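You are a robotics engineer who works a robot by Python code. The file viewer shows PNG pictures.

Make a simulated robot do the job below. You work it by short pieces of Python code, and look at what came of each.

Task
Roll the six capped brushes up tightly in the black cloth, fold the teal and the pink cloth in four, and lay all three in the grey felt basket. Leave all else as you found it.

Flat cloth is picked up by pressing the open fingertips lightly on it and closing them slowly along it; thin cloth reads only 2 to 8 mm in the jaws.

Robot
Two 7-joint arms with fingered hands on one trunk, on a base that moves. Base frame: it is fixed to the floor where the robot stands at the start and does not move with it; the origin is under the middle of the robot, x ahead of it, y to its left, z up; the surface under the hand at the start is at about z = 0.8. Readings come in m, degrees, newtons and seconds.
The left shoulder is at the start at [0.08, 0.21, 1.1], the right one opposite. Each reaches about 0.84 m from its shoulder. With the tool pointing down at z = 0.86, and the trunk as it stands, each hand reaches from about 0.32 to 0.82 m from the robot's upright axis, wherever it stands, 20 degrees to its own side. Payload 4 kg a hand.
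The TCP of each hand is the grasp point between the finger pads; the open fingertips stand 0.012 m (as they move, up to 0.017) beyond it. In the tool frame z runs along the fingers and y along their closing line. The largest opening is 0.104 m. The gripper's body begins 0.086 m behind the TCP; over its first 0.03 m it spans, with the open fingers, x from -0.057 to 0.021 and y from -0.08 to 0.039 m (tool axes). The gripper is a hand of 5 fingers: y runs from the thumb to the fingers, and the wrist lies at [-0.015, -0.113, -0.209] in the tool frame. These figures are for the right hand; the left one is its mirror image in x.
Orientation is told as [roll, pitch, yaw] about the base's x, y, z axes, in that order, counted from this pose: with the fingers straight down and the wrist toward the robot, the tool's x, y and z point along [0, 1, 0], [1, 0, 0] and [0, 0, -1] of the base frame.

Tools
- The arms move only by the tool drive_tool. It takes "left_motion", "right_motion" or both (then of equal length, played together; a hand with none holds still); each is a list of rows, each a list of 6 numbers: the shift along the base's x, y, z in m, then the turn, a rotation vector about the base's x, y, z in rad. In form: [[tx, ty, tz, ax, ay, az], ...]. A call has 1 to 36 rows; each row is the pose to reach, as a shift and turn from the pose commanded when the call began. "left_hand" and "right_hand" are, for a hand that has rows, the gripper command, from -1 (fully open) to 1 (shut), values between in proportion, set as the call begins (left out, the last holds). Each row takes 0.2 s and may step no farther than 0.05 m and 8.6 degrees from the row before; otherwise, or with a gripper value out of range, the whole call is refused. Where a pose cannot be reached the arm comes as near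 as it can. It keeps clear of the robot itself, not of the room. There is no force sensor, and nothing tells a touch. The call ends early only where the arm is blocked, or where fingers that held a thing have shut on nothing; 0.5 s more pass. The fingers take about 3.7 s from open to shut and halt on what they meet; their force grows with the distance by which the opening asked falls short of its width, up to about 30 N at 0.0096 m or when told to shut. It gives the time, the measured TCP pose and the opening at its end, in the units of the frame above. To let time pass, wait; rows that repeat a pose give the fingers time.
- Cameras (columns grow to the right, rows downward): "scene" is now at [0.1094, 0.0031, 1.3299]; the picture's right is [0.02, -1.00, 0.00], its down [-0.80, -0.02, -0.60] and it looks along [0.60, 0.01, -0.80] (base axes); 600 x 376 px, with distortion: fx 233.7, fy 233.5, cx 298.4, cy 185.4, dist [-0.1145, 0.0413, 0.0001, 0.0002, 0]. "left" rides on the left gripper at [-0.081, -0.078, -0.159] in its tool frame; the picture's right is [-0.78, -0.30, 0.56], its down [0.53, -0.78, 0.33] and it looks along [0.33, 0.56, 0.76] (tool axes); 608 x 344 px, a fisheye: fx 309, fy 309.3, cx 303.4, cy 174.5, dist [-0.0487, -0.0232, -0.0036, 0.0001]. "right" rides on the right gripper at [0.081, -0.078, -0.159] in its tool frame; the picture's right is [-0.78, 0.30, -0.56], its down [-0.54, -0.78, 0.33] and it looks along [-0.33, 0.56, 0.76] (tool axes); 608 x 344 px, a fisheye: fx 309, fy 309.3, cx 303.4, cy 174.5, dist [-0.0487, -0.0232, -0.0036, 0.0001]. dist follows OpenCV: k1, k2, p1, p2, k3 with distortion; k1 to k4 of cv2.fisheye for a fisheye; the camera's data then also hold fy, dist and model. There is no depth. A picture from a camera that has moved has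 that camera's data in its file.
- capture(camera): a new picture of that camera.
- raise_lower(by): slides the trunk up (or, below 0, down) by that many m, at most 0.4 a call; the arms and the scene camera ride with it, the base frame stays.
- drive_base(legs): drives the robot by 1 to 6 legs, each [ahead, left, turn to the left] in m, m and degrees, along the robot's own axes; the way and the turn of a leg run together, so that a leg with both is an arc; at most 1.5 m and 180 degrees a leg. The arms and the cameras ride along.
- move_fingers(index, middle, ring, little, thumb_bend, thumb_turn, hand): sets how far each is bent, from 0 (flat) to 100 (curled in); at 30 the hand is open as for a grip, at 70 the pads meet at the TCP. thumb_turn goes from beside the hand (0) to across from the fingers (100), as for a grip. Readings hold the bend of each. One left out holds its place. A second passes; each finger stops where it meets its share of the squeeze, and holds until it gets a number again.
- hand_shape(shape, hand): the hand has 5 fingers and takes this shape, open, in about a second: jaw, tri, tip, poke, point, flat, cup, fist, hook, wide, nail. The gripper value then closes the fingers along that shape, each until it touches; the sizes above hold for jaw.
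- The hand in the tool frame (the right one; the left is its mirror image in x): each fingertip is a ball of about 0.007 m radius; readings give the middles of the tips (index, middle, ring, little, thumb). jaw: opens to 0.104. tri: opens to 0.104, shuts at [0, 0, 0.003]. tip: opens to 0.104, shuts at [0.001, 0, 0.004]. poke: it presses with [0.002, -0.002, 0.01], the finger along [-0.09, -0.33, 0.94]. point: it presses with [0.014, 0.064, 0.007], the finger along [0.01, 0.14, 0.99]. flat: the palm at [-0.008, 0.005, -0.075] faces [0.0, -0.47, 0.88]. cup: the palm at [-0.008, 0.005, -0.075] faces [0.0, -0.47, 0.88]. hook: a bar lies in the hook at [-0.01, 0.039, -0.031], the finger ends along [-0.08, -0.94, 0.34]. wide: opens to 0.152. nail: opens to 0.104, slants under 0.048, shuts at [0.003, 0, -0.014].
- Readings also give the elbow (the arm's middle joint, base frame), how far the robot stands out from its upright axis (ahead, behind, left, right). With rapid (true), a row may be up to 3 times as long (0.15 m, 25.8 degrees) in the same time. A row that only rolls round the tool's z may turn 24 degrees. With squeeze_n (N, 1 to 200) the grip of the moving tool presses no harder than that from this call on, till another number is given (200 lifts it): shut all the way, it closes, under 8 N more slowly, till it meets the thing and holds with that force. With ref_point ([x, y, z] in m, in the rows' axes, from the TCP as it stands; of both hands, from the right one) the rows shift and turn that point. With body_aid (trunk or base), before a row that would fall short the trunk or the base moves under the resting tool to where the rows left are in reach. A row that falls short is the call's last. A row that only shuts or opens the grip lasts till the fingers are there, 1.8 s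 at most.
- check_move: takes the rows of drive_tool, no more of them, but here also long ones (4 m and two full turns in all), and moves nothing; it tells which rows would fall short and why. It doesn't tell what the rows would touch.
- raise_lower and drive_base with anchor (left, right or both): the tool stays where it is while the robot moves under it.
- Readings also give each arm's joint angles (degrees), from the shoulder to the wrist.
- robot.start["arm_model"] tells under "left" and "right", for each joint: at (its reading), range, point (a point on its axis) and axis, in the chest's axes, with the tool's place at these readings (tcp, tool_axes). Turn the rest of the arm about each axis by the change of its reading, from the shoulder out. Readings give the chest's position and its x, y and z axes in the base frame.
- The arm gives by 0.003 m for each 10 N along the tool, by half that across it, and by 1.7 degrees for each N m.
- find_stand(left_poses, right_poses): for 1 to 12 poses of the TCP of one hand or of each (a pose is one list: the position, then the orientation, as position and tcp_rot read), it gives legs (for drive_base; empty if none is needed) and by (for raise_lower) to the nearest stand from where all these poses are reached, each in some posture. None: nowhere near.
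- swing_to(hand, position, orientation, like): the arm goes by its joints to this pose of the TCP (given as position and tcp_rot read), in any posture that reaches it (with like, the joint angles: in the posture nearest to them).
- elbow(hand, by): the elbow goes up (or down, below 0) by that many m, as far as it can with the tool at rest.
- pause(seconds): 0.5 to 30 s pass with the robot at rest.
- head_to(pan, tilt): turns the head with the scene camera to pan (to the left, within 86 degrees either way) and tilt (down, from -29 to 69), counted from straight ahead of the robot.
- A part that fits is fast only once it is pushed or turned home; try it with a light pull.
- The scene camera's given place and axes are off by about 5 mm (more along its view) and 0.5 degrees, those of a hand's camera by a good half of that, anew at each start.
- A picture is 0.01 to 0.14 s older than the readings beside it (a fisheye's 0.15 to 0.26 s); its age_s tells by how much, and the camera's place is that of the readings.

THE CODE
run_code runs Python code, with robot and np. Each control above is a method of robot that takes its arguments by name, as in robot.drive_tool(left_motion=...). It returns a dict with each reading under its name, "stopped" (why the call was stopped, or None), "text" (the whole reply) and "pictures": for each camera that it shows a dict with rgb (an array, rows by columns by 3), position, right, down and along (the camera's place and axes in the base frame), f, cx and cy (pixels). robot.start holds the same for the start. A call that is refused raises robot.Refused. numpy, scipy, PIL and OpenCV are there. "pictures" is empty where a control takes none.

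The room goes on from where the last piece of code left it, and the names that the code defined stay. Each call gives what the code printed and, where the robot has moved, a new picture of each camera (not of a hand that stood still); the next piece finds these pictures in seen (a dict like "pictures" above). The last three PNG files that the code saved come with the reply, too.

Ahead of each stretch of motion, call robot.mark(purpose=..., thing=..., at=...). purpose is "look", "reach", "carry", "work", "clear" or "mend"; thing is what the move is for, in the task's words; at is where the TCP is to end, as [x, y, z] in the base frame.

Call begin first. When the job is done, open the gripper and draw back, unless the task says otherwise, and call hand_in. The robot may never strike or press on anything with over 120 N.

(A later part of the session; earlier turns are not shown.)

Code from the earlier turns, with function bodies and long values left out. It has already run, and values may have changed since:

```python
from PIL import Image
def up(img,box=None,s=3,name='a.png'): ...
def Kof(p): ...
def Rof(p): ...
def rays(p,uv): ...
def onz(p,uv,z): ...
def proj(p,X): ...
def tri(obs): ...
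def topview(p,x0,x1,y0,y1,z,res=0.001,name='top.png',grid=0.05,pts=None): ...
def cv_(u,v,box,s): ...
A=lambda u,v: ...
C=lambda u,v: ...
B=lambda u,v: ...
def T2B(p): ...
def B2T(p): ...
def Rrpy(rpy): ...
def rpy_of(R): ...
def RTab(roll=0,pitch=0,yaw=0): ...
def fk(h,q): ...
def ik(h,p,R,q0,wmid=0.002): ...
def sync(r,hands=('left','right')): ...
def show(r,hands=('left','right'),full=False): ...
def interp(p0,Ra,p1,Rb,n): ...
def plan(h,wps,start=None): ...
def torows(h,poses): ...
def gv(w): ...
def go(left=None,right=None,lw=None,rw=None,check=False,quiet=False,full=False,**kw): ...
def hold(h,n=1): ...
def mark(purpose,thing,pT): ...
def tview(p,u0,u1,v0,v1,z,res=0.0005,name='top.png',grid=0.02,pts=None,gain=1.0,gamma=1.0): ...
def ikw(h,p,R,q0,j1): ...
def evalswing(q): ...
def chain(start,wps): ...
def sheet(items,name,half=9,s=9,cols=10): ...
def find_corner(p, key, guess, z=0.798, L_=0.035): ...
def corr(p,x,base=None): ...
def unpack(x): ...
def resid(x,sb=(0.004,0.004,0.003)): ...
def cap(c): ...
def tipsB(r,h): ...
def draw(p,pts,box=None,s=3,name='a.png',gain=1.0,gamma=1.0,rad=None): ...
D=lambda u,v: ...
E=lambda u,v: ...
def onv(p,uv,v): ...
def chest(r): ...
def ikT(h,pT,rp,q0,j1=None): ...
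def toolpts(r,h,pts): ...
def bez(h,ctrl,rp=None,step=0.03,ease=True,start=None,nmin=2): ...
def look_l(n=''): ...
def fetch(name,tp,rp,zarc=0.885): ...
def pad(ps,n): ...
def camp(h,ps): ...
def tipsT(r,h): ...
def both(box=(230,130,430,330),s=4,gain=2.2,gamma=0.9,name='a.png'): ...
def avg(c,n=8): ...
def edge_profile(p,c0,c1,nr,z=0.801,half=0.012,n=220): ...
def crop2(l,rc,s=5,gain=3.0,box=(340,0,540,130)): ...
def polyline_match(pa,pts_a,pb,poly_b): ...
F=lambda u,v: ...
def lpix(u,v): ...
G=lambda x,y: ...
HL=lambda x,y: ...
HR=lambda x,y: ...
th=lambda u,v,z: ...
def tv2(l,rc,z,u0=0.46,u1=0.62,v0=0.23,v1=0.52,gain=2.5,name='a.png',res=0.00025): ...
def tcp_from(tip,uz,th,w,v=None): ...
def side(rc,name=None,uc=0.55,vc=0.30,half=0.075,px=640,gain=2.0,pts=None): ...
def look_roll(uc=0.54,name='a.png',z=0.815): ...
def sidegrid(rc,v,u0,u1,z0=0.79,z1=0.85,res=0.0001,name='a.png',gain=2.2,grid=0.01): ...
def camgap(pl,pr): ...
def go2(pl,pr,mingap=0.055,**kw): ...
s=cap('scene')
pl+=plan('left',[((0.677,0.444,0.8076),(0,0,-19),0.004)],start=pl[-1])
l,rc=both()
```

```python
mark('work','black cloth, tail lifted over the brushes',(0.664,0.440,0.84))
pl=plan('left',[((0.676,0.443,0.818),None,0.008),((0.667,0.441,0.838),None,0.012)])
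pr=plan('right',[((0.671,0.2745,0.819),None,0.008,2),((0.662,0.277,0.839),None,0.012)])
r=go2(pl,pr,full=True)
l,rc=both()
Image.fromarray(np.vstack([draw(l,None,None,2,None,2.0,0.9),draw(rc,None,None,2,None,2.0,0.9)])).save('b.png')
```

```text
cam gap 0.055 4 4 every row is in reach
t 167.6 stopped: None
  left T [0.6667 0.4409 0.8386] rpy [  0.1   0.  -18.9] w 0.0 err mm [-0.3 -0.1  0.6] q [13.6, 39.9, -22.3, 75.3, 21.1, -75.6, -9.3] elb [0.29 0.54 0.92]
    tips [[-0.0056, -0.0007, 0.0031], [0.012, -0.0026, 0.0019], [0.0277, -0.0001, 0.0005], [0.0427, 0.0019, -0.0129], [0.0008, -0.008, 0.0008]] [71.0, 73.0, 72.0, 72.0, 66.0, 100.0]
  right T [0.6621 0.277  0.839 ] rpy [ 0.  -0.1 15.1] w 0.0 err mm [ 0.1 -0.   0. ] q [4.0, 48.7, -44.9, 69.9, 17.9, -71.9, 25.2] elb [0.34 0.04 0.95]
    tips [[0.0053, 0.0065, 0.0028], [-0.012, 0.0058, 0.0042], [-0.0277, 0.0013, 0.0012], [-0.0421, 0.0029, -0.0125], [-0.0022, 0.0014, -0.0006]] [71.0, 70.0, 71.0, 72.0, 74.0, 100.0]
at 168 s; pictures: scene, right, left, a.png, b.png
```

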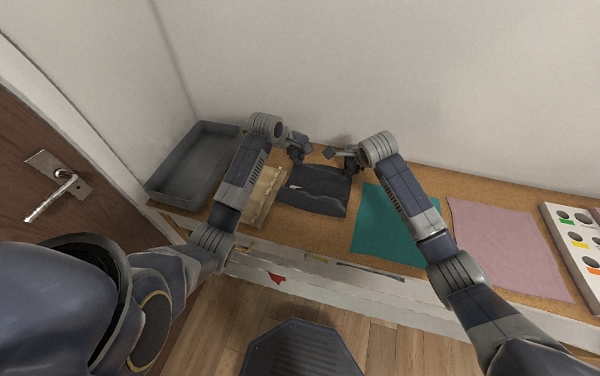

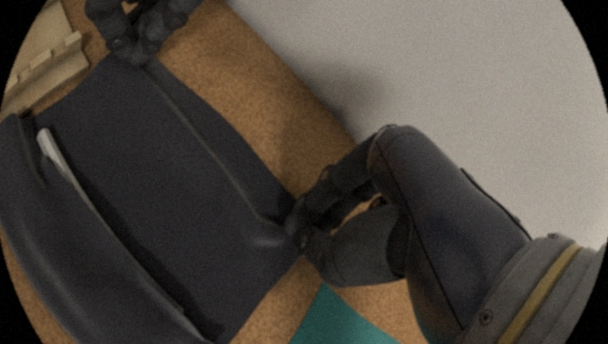

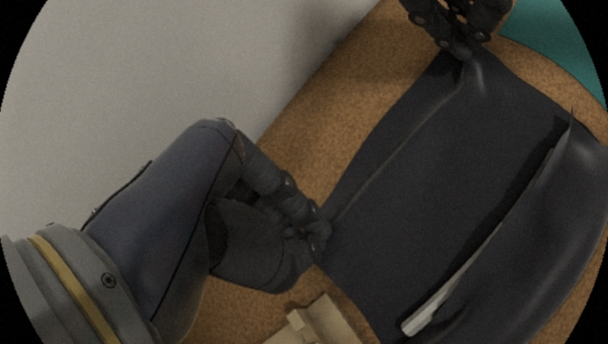

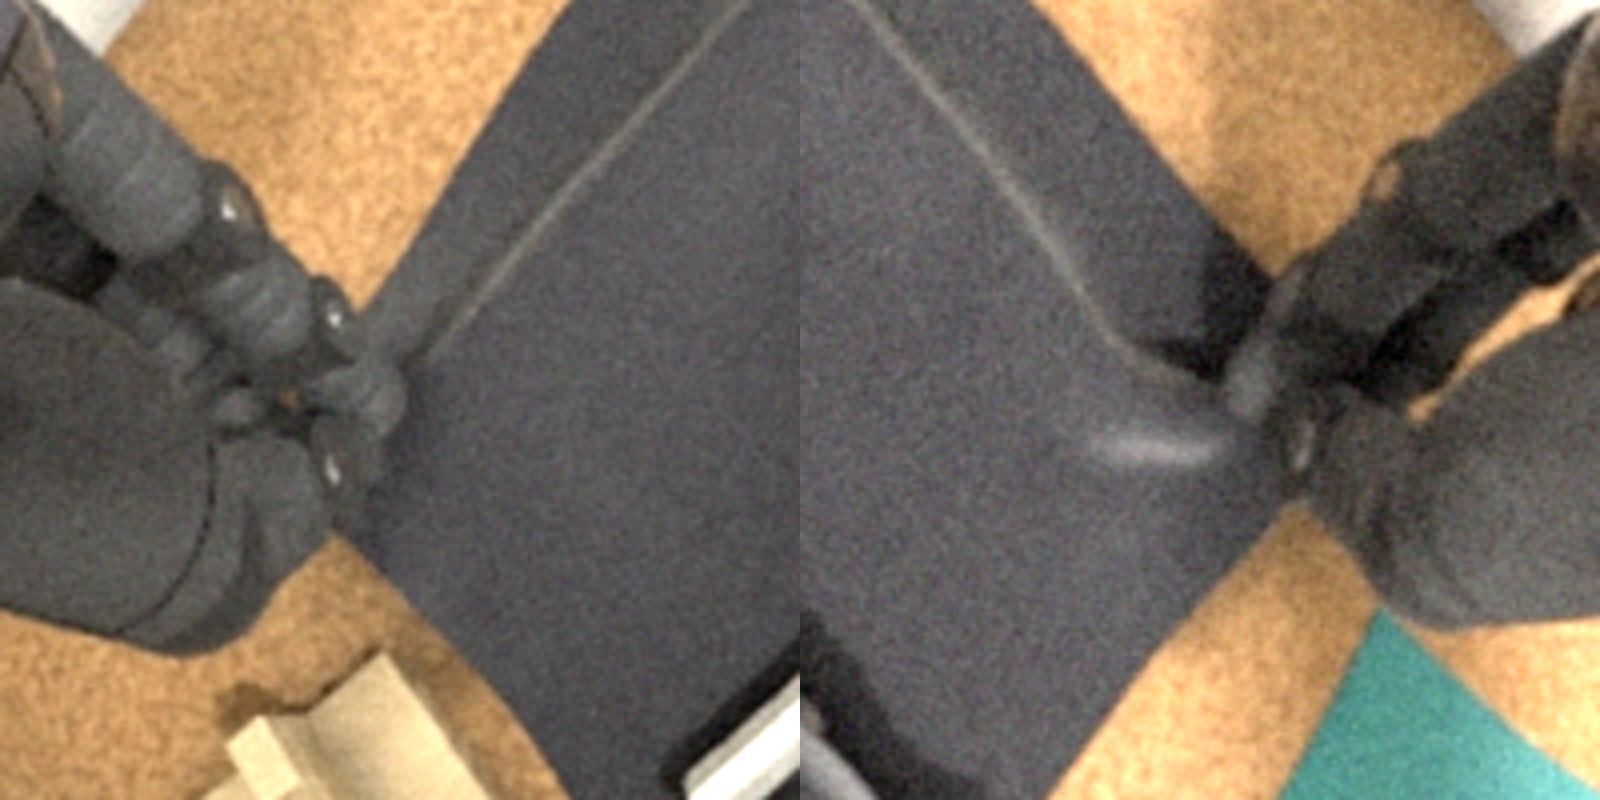

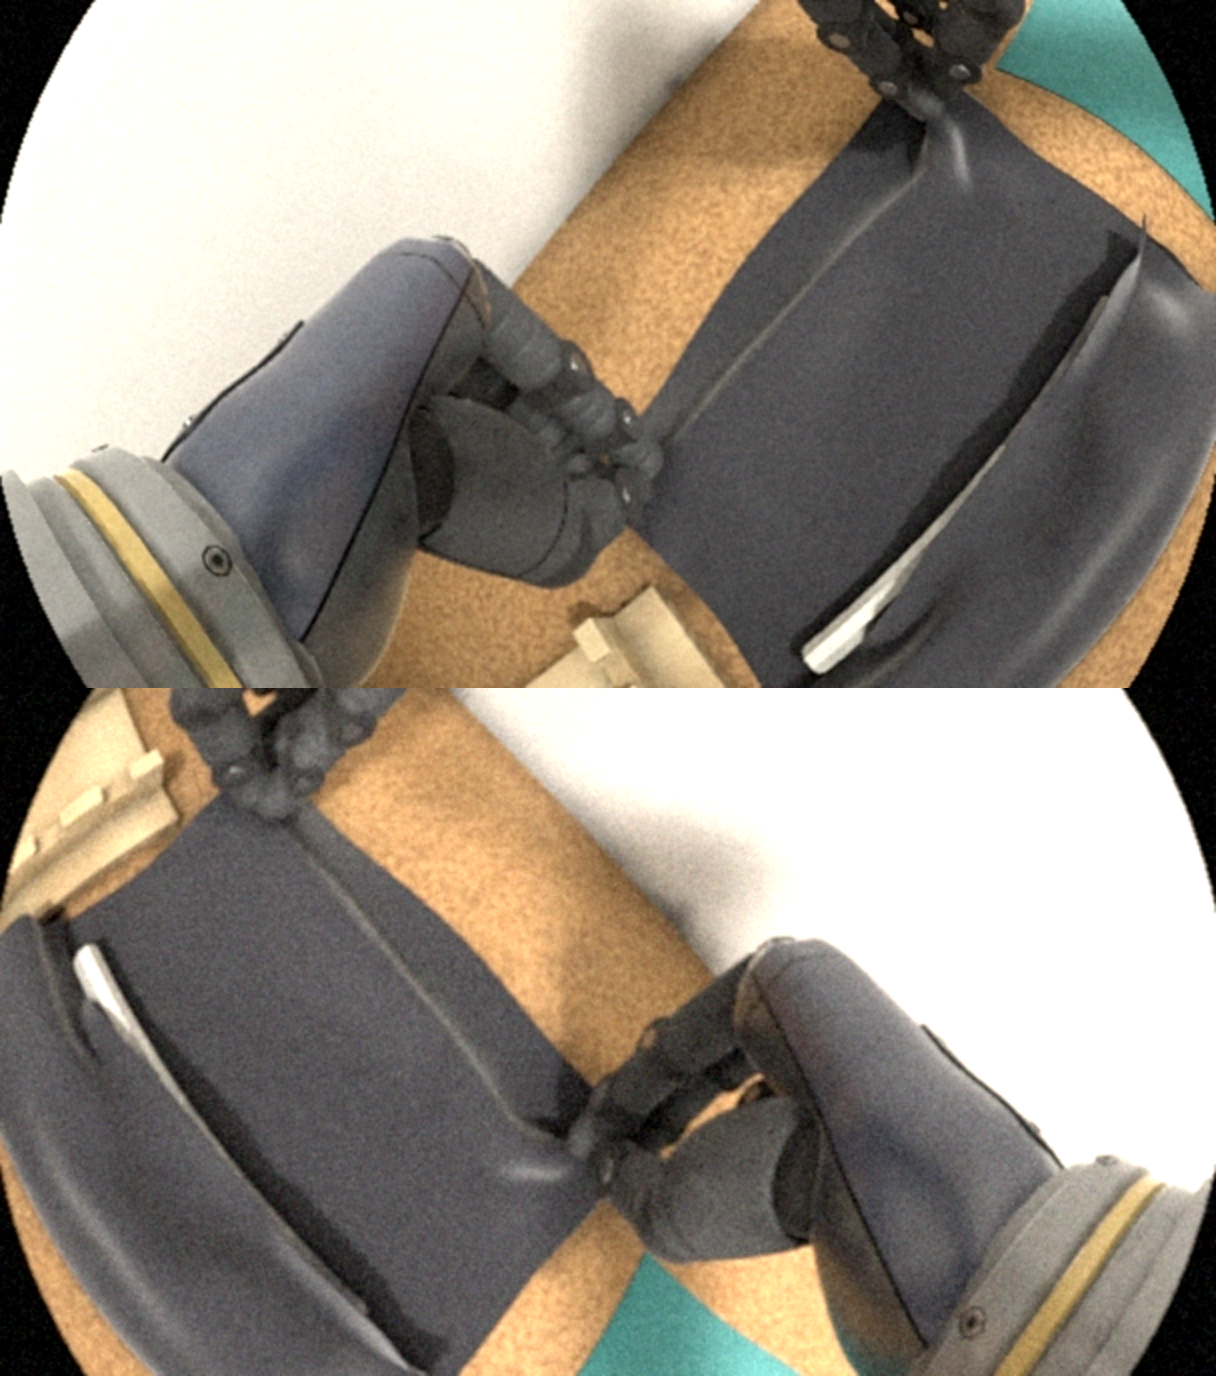

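```python
s=cap('scene')
tview(l,0.49,0.72,0.23,0.49,0.808,0.0003,'a.png',0.01,gain=2.4)
tview(rc,0.49,0.72,0.23,0.49,0.808,0.0003,'b.png',0.01,gain=2.4)
tview(s,0.47,0.72,0.23,0.49,0.808,0.0003,'c.png',0.01,gain=1.8)
```

```text
at 168 s; pictures: a.png, b.png, c.png
```

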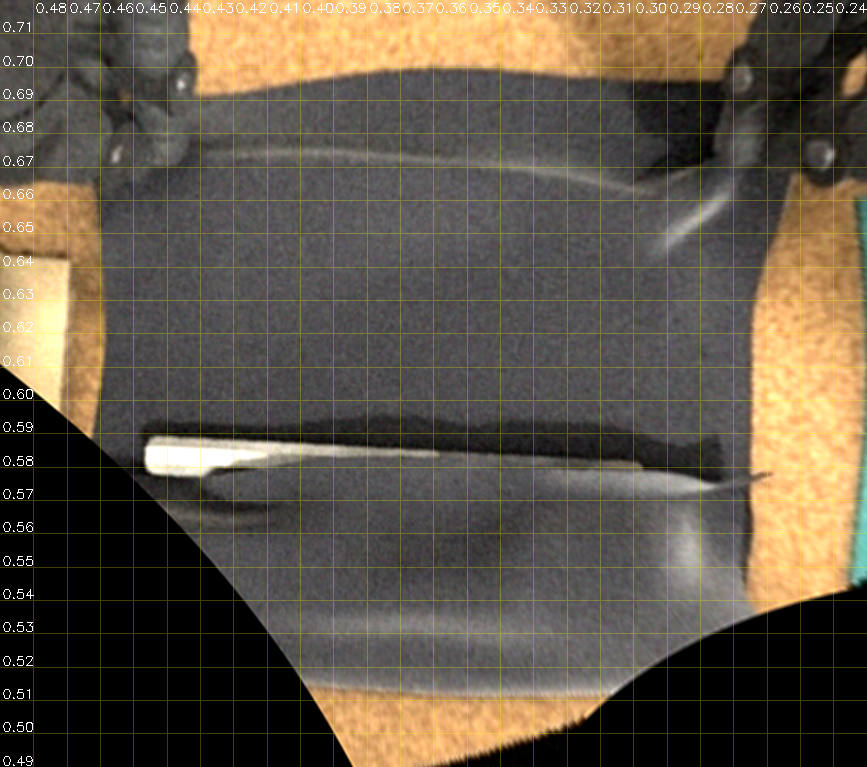

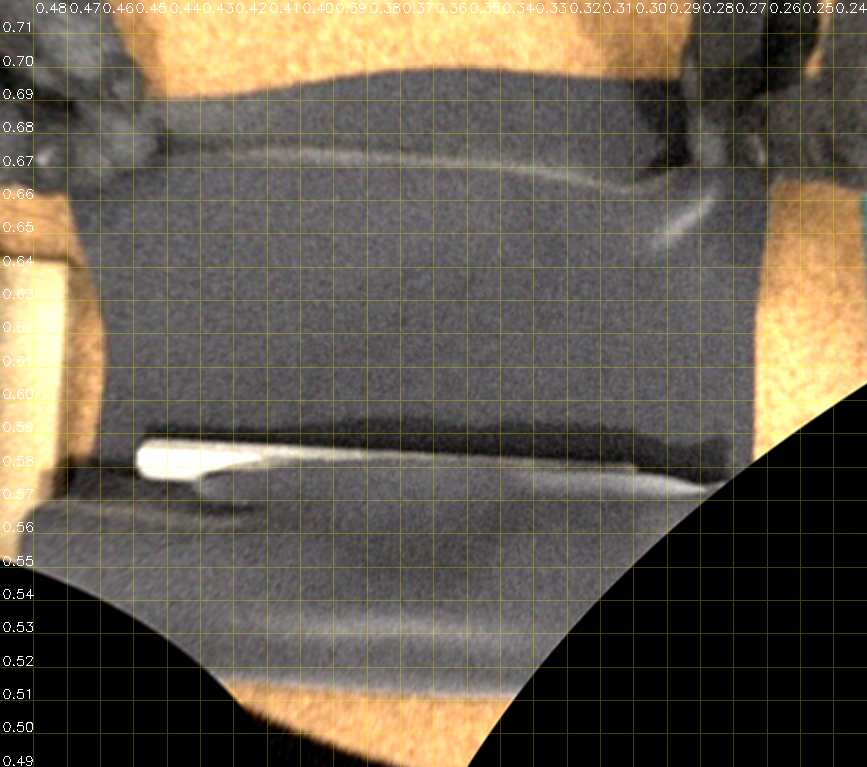

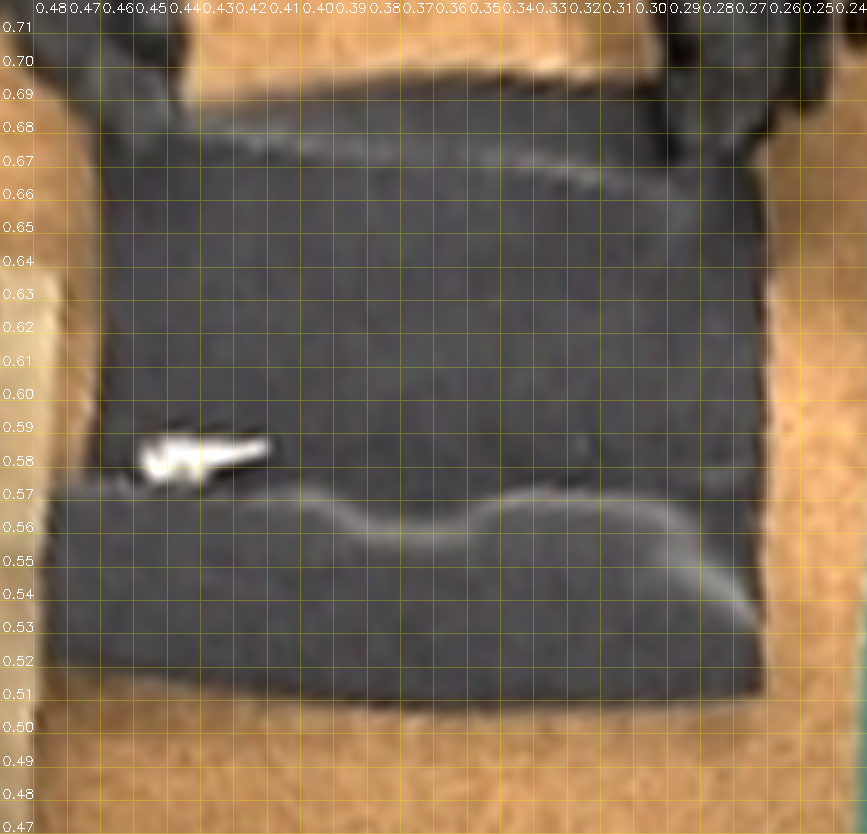

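```python
def invol(cu,L,ths,v,r_=0.007,cz=0.807):
    o=[]
    for th in ths:
        t=np.radians(th);f=L-r_*t
        o.append((cu+r_*np.sin(t)+f*np.cos(t),v,cz-r_*np.cos(t)+f*np.sin(t)+0.003))
    return o
ths=[33,47,62,78,94,110,125,138,148,155]
A=invol(0.582,0.092,ths,0.441);Bq=invol(0.575,0.093,ths,0.277)
print(np.round(A,3),np.round(Bq,3))
pl=[(T2B(p),RTab(0,-10*(i+1)/10,-19-3*min(1,(i+1)/3))) for i,p in enumerate(A)]
pr=[(T2B(p),RTab(0,-10*(i+1)/10,15+3*min(1,(i+1)/3))) for i,p in enumerate(Bq)]
mark('work','black cloth, tail laid over the brushes',A[-1])
r=go2(pl,pr,full=True)
l,rc=cap('left'),cap('right');s=cap('scene')
Image.fromarray(np.vstack([draw(l,None,None,2,None,2.0,0.9),draw(rc,None,None,2,None,2.0,0.9)])).save('b.png')
draw(s,None,(220,130,420,260),6,'s.png',1.8)
```

```text
[[0.66  0.441 0.852]
 [0.646 0.441 0.868]
 [0.628 0.441 0.881]
 [0.606 0.441 0.889]
 [0.583 0.441 0.891]
 [0.562 0.441 0.886]
 [0.544 0.441 0.877]
 [0.531 0.441 0.865]
 [0.523 0.441 0.855]
 [0.519 0.441 0.847]] [[0.653 0.277 0.853]
 [0.64  0.277 0.869]
 [0.621 0.277 0.882]
 [0.599 0.277 0.89 ]
 [0.576 0.277 0.892]
 [0.554 0.277 0.887]
 [0.536 0.277 0.878]
 [0.523 0.277 0.866]
 [0.515 0.277 0.856]
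 [0.511 0.277 0.848]]
cam gap 0.060 10 10 every row is in reach
t 170.1 stopped: None
  left T [0.5183 0.4412 0.8481] rpy [  0.  -10.2 -21.8] w 0.0 err mm [-0.4  0.2  0.9] q [24.0, 7.4, -21.2, 114.9, 20.6, -77.5, -20.4] elb [0.14 0.5  0.86]
    tips [[-0.0059, 0.0046, 0.0041], [0.011, 0.0029, 0.0037], [0.0274, 0.0042, -0.0003], [0.0429, 0.0058, -0.0118], [-0.0007, -0.0113, 0.003]] [70.0, 71.0, 71.0, 71.0, 68.0, 100.0]
  right T [0.5107 0.277  0.8475] rpy [-0.2 -9.8 17.8] w 0.0 err mm [-0.2  0.  -0.1] q [18.0, 19.4, -57.6, 109.6, -3.4, -77.3, 26.7] elb [0.21 0.03 0.87]
    tips [[0.0053, 0.0065, 0.0028], [-0.012, 0.0058, 0.0042], [-0.0277, 0.0013, 0.0012], [-0.0421, 0.0029, -0.0125], [-0.0022, 0.0014, -0.0006]] [71.0, 70.0, 71.0, 72.0, 74.0, 100.0]
at 170 s; pictures: scene, right, left, b.png, s.png
```

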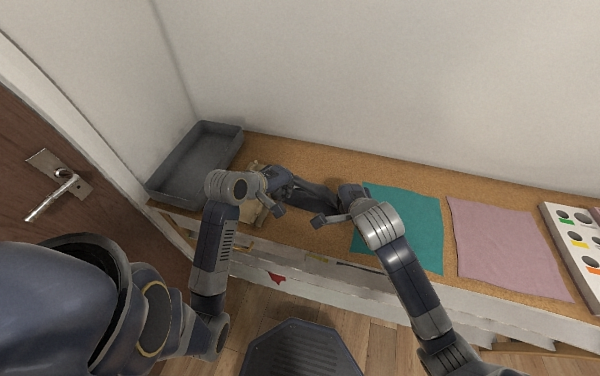

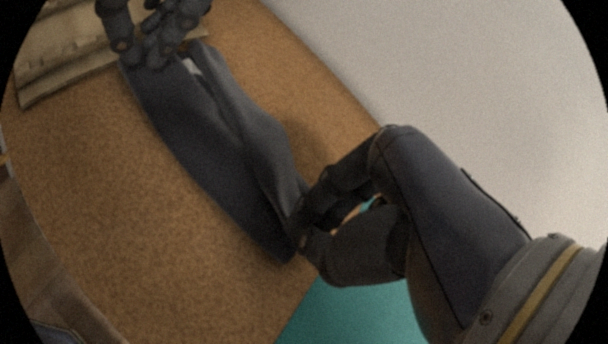

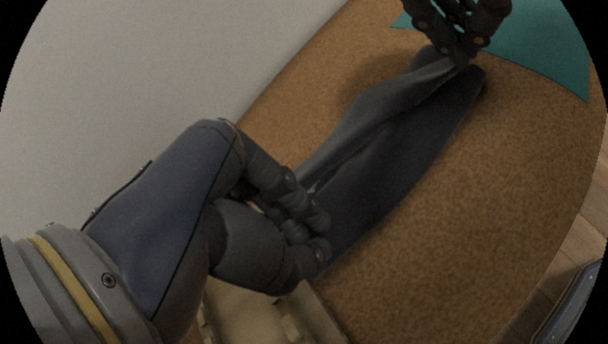

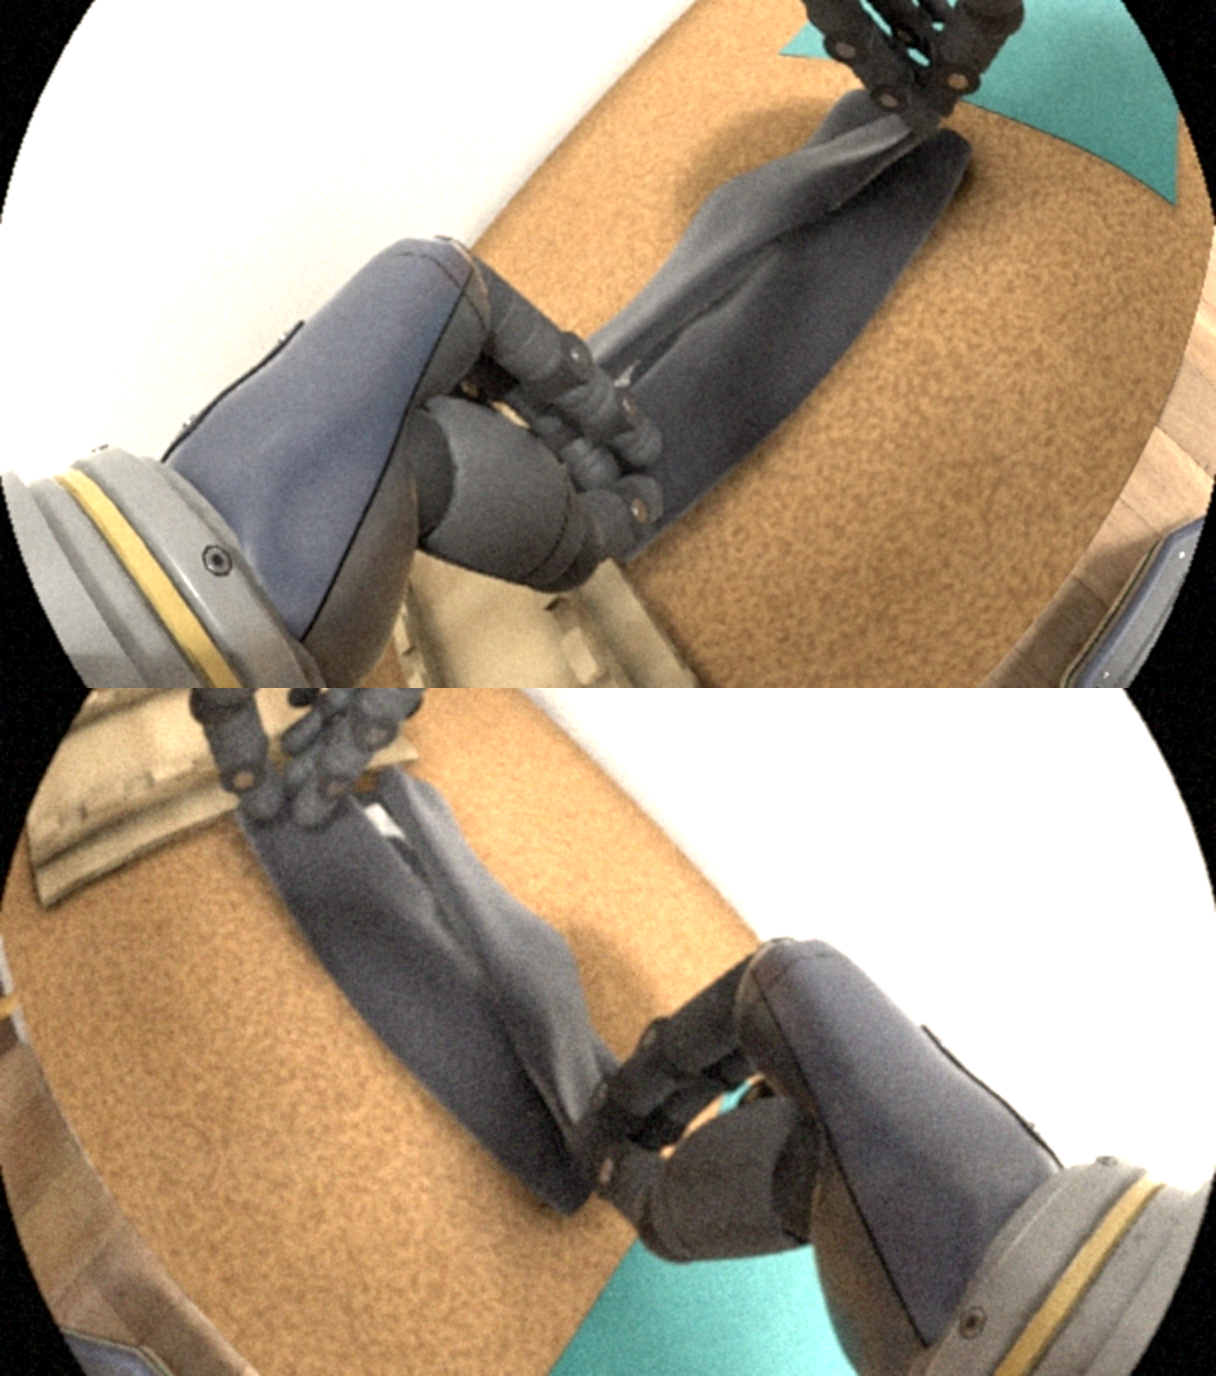

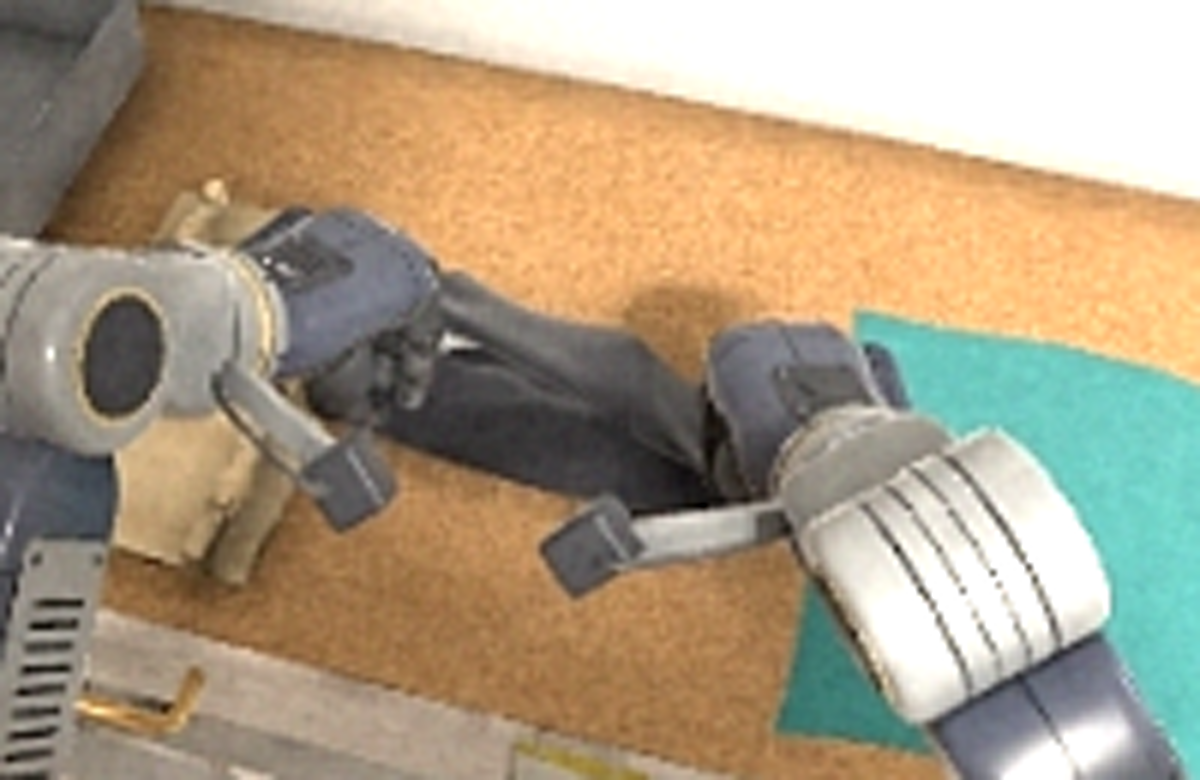

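```python
tview(l,0.47,0.65,0.23,0.49,0.825,0.00025,'a.png',0.01,gain=2.8)
tview(rc,0.47,0.65,0.23,0.49,0.825,0.00025,'b.png',0.01,gain=2.8)
draw(rc,None,(100,0,330,200),6,'c.png',2.6,0.9)
```

```text
at 170 s; pictures: a.png, b.png, c.png
```

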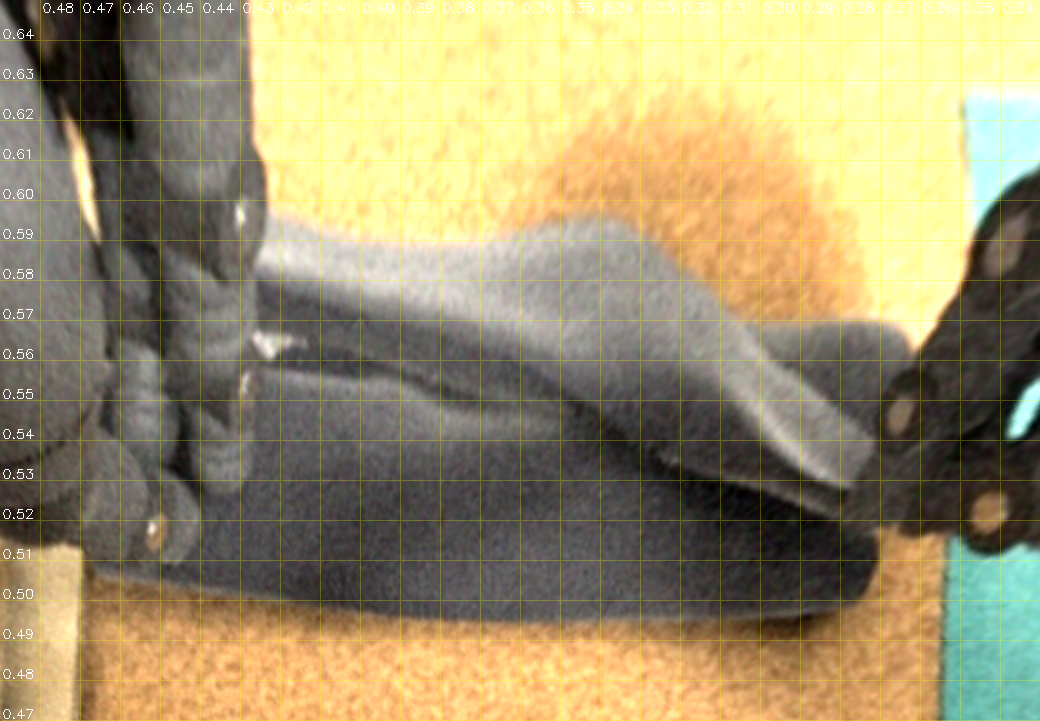

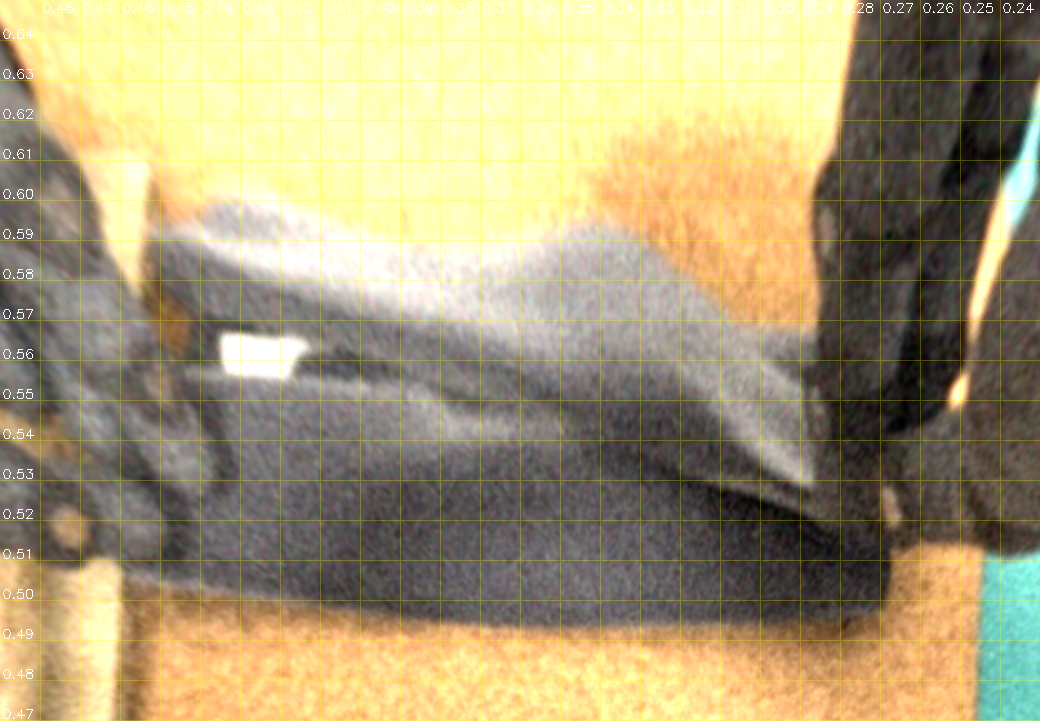

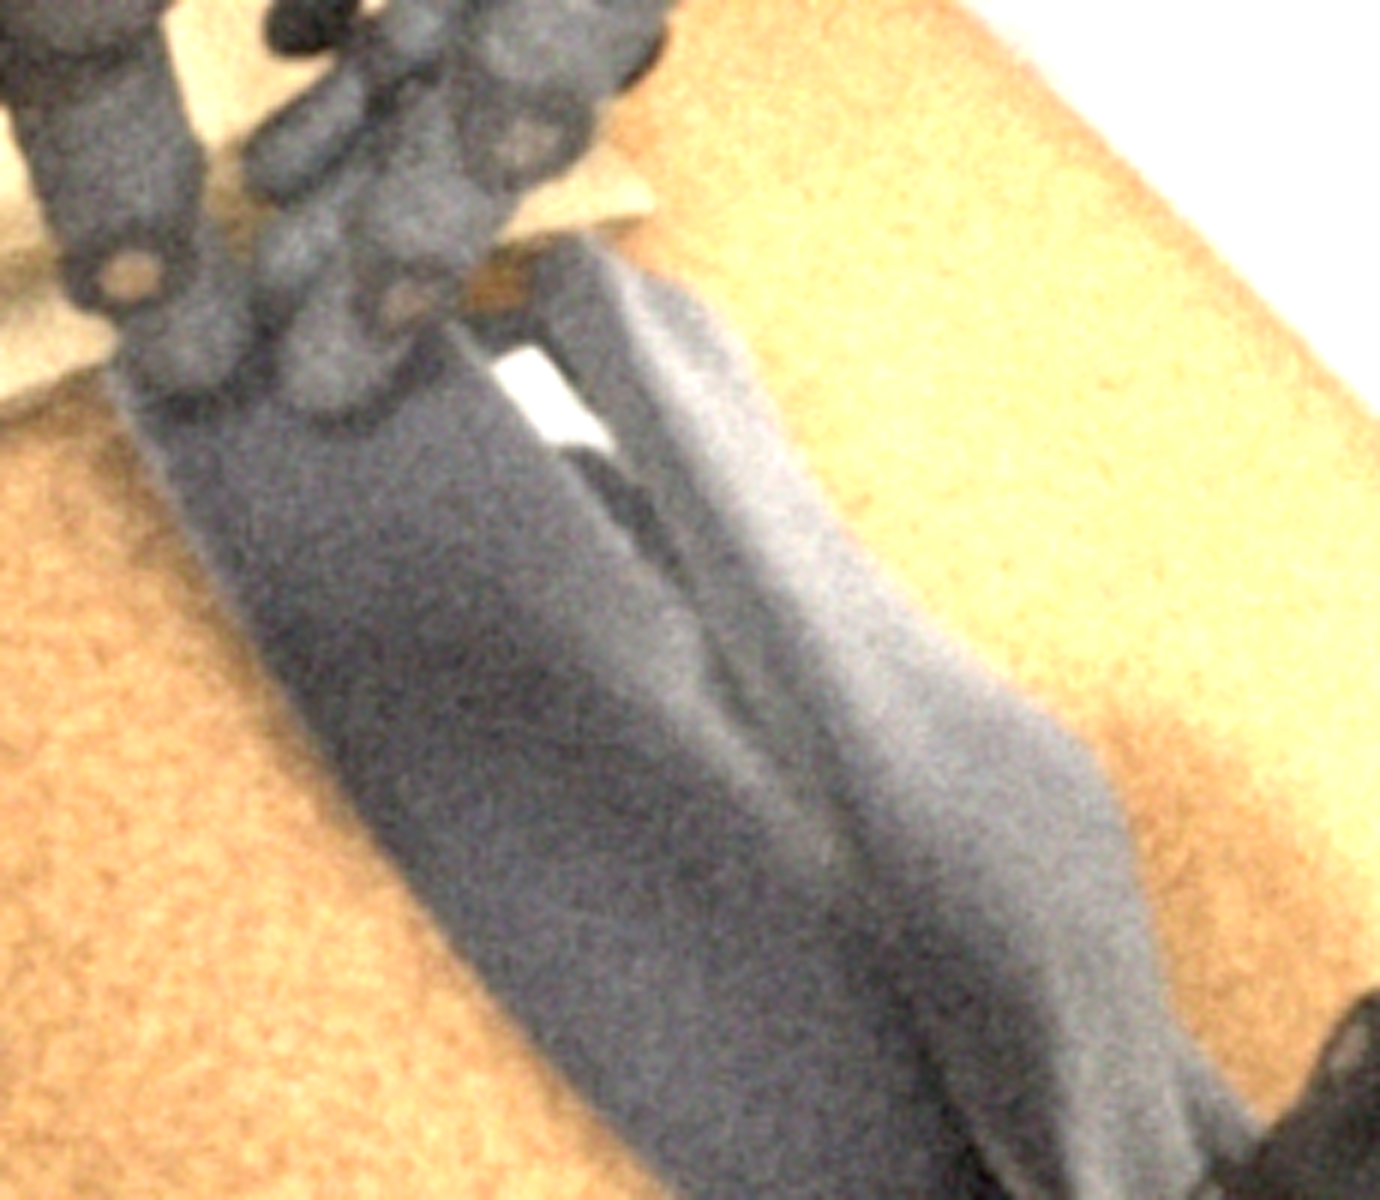

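```python
mark('mend','black cloth, tail slipped from the left hand',(0.605,0.44,0.88))
pl=bez('left',[(0.53,0.441,0.885),(0.605,0.44,0.885)],(0,12,-22),0.03)
print(camgap(pl,hold('right',1)));go(left=pl,check=True)
r=go(left=pl,lw=0.05)
l,rc=cap('left'),cap('right');s=cap('scene')
tview(l,0.49,0.69,0.23,0.49,0.82,0.00025,'a.png',0.01,gain=2.6)
tview(rc,0.49,0.69,0.23,0.49,0.82,0.00025,'b.png',0.01,gain=2.6)
print(B2T(l['position']),B2T(rc['position']))
```

```text
0.08432938544335442
5 rows every row is in reach
left fingertips at the last pose, as now bent (base frame): [[0.655, 0.355, 0.88], [0.662, 0.37, 0.88], [0.672, 0.384, 0.884], [0.683, 0.395, 0.895], [0.645, 0.367, 0.884]]
t 171.6 stopped: None
  left T [0.6051 0.4399 0.8855] rpy [ -0.2  12.1 -22.3] w 0.049 err mm [ 0.1 -0.1  0.5] q [12.9, 44.7, -22.3, 82.6, 22.5, -98.9, -7.3] elb [0.31 0.54 0.93]
[0.536  0.3825 1.0546] [0.3881 0.3253 0.9867]
at 172 s; pictures: scene, left, a.png, b.png
```

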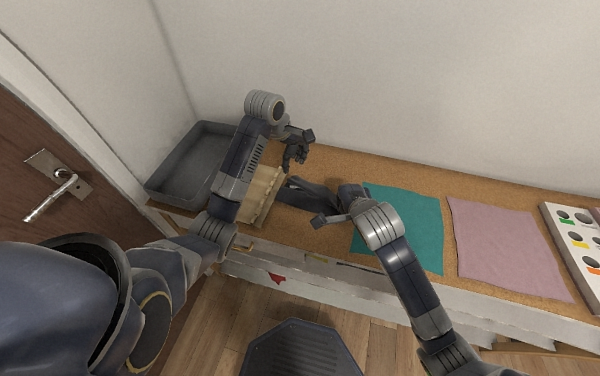

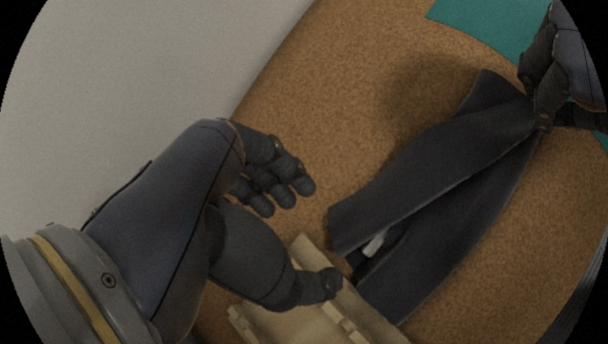

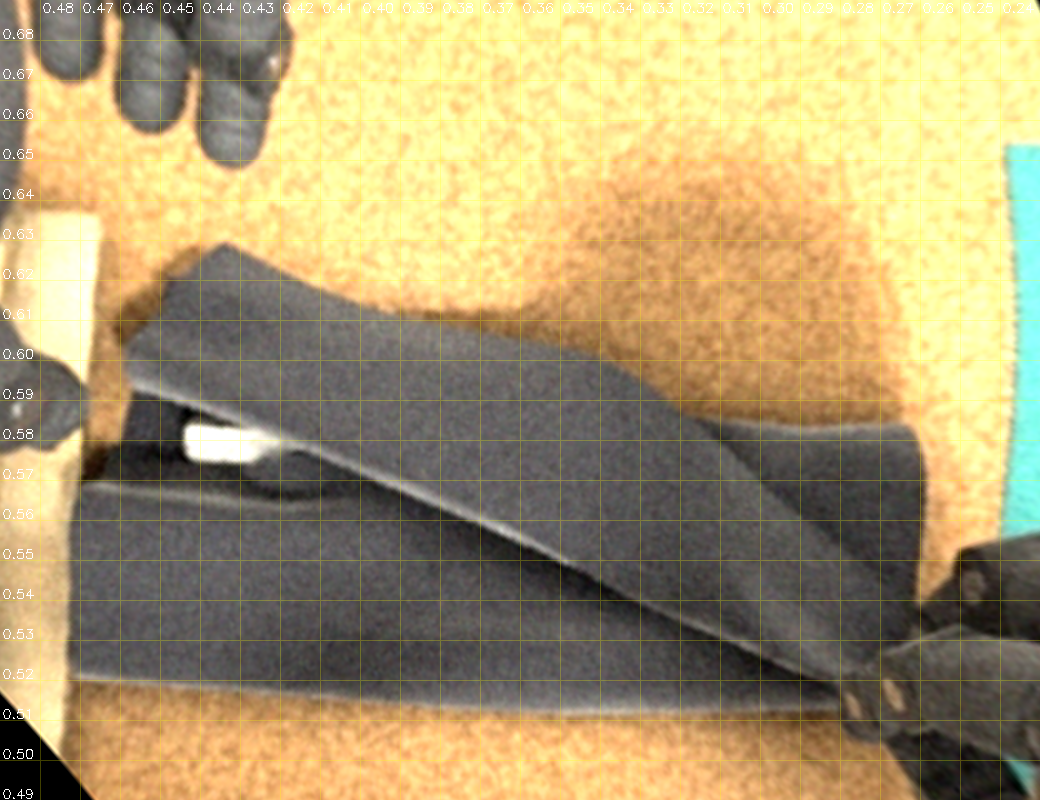

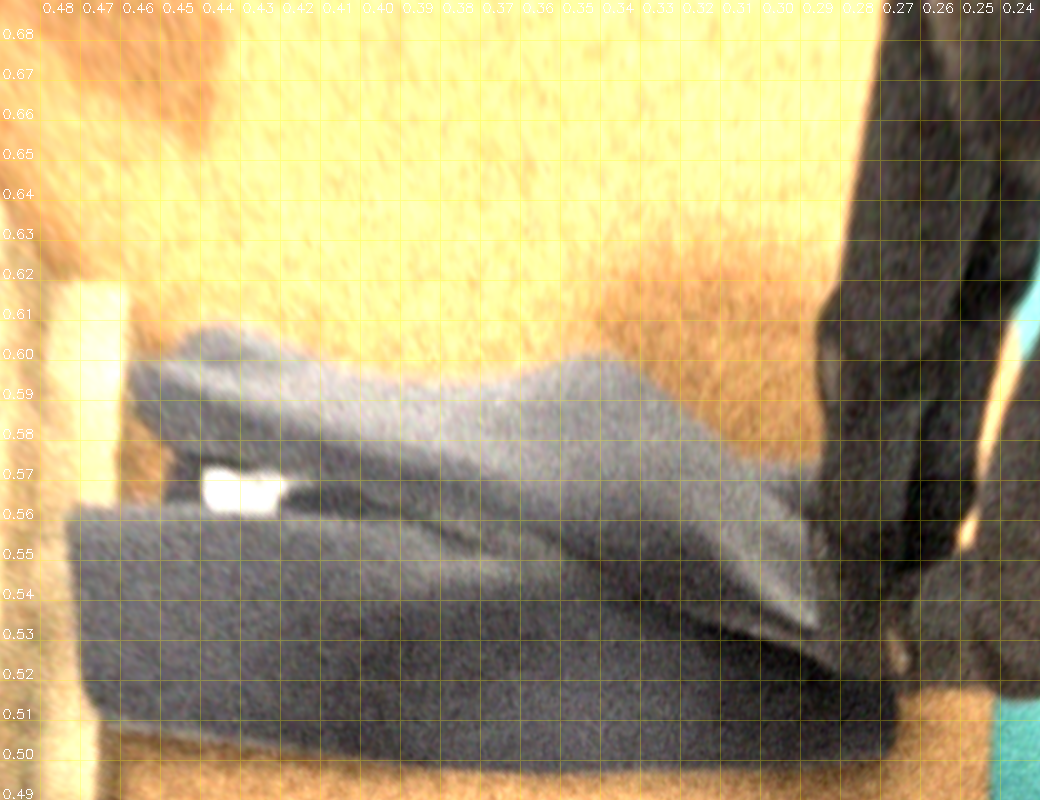

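```python
Bq=invol(0.572,0.091,[142,128,114,106],0.277)
print(np.round(Bq,3))
pr=[(T2B(p),RTab(0,-10,18)) for p in Bq]
pl=plan('left',[((0.59,0.425,0.885),(0,-12,-26),0.01,4)])
mark('mend','black cloth, tail raised for the left hand',Bq[-1])
r=go2(pl,pr,lw=0.04)
l,rc=cap('left'),cap('right');s=cap('scene')
tview(l,0.49,0.69,0.23,0.49,0.83,0.00025,'a.png',0.01,gain=2.6)
tview(rc,0.49,0.69,0.23,0.49,0.83,0.00025,'b.png',0.01,gain=2.6)
tview(s,0.49,0.69,0.23,0.49,0.83,0.00025,'c.png',0.01,gain=1.8)
print(B2T(l['position']),B2T(rc['position']),B2T(s['position']))
```

```text
[[0.518 0.277 0.861]
 [0.531 0.277 0.874]
 [0.547 0.277 0.883]
 [0.557 0.277 0.887]]
cam gap 0.082 4 4 every row is in reach
t 172.7 stopped: None
  left T [0.5896 0.4252 0.8849] rpy [ -0.1 -12.1 -25.8] w 0.0387 err mm [-0.4  0.2 -0.1] q [18.7, 24.0, -20.1, 102.6, 25.9, -78.1, -17.4] elb [0.22 0.53 0.88]
  right T [0.5574 0.2771 0.8872] rpy [-0.1 -9.9 17.8] w 0.0 err mm [0.2 0.1 0.2] q [13.7, 33.1, -52.6, 103.9, 6.2, -80.8, 28.6] elb [0.27 0.02 0.9 ]
[0.4582 0.4005 1.0217] [0.4343 0.3251 1.0259] [0.1593 0.2984 1.3943]
at 173 s; pictures: scene, right, left, a.png, b.png, c.png
```

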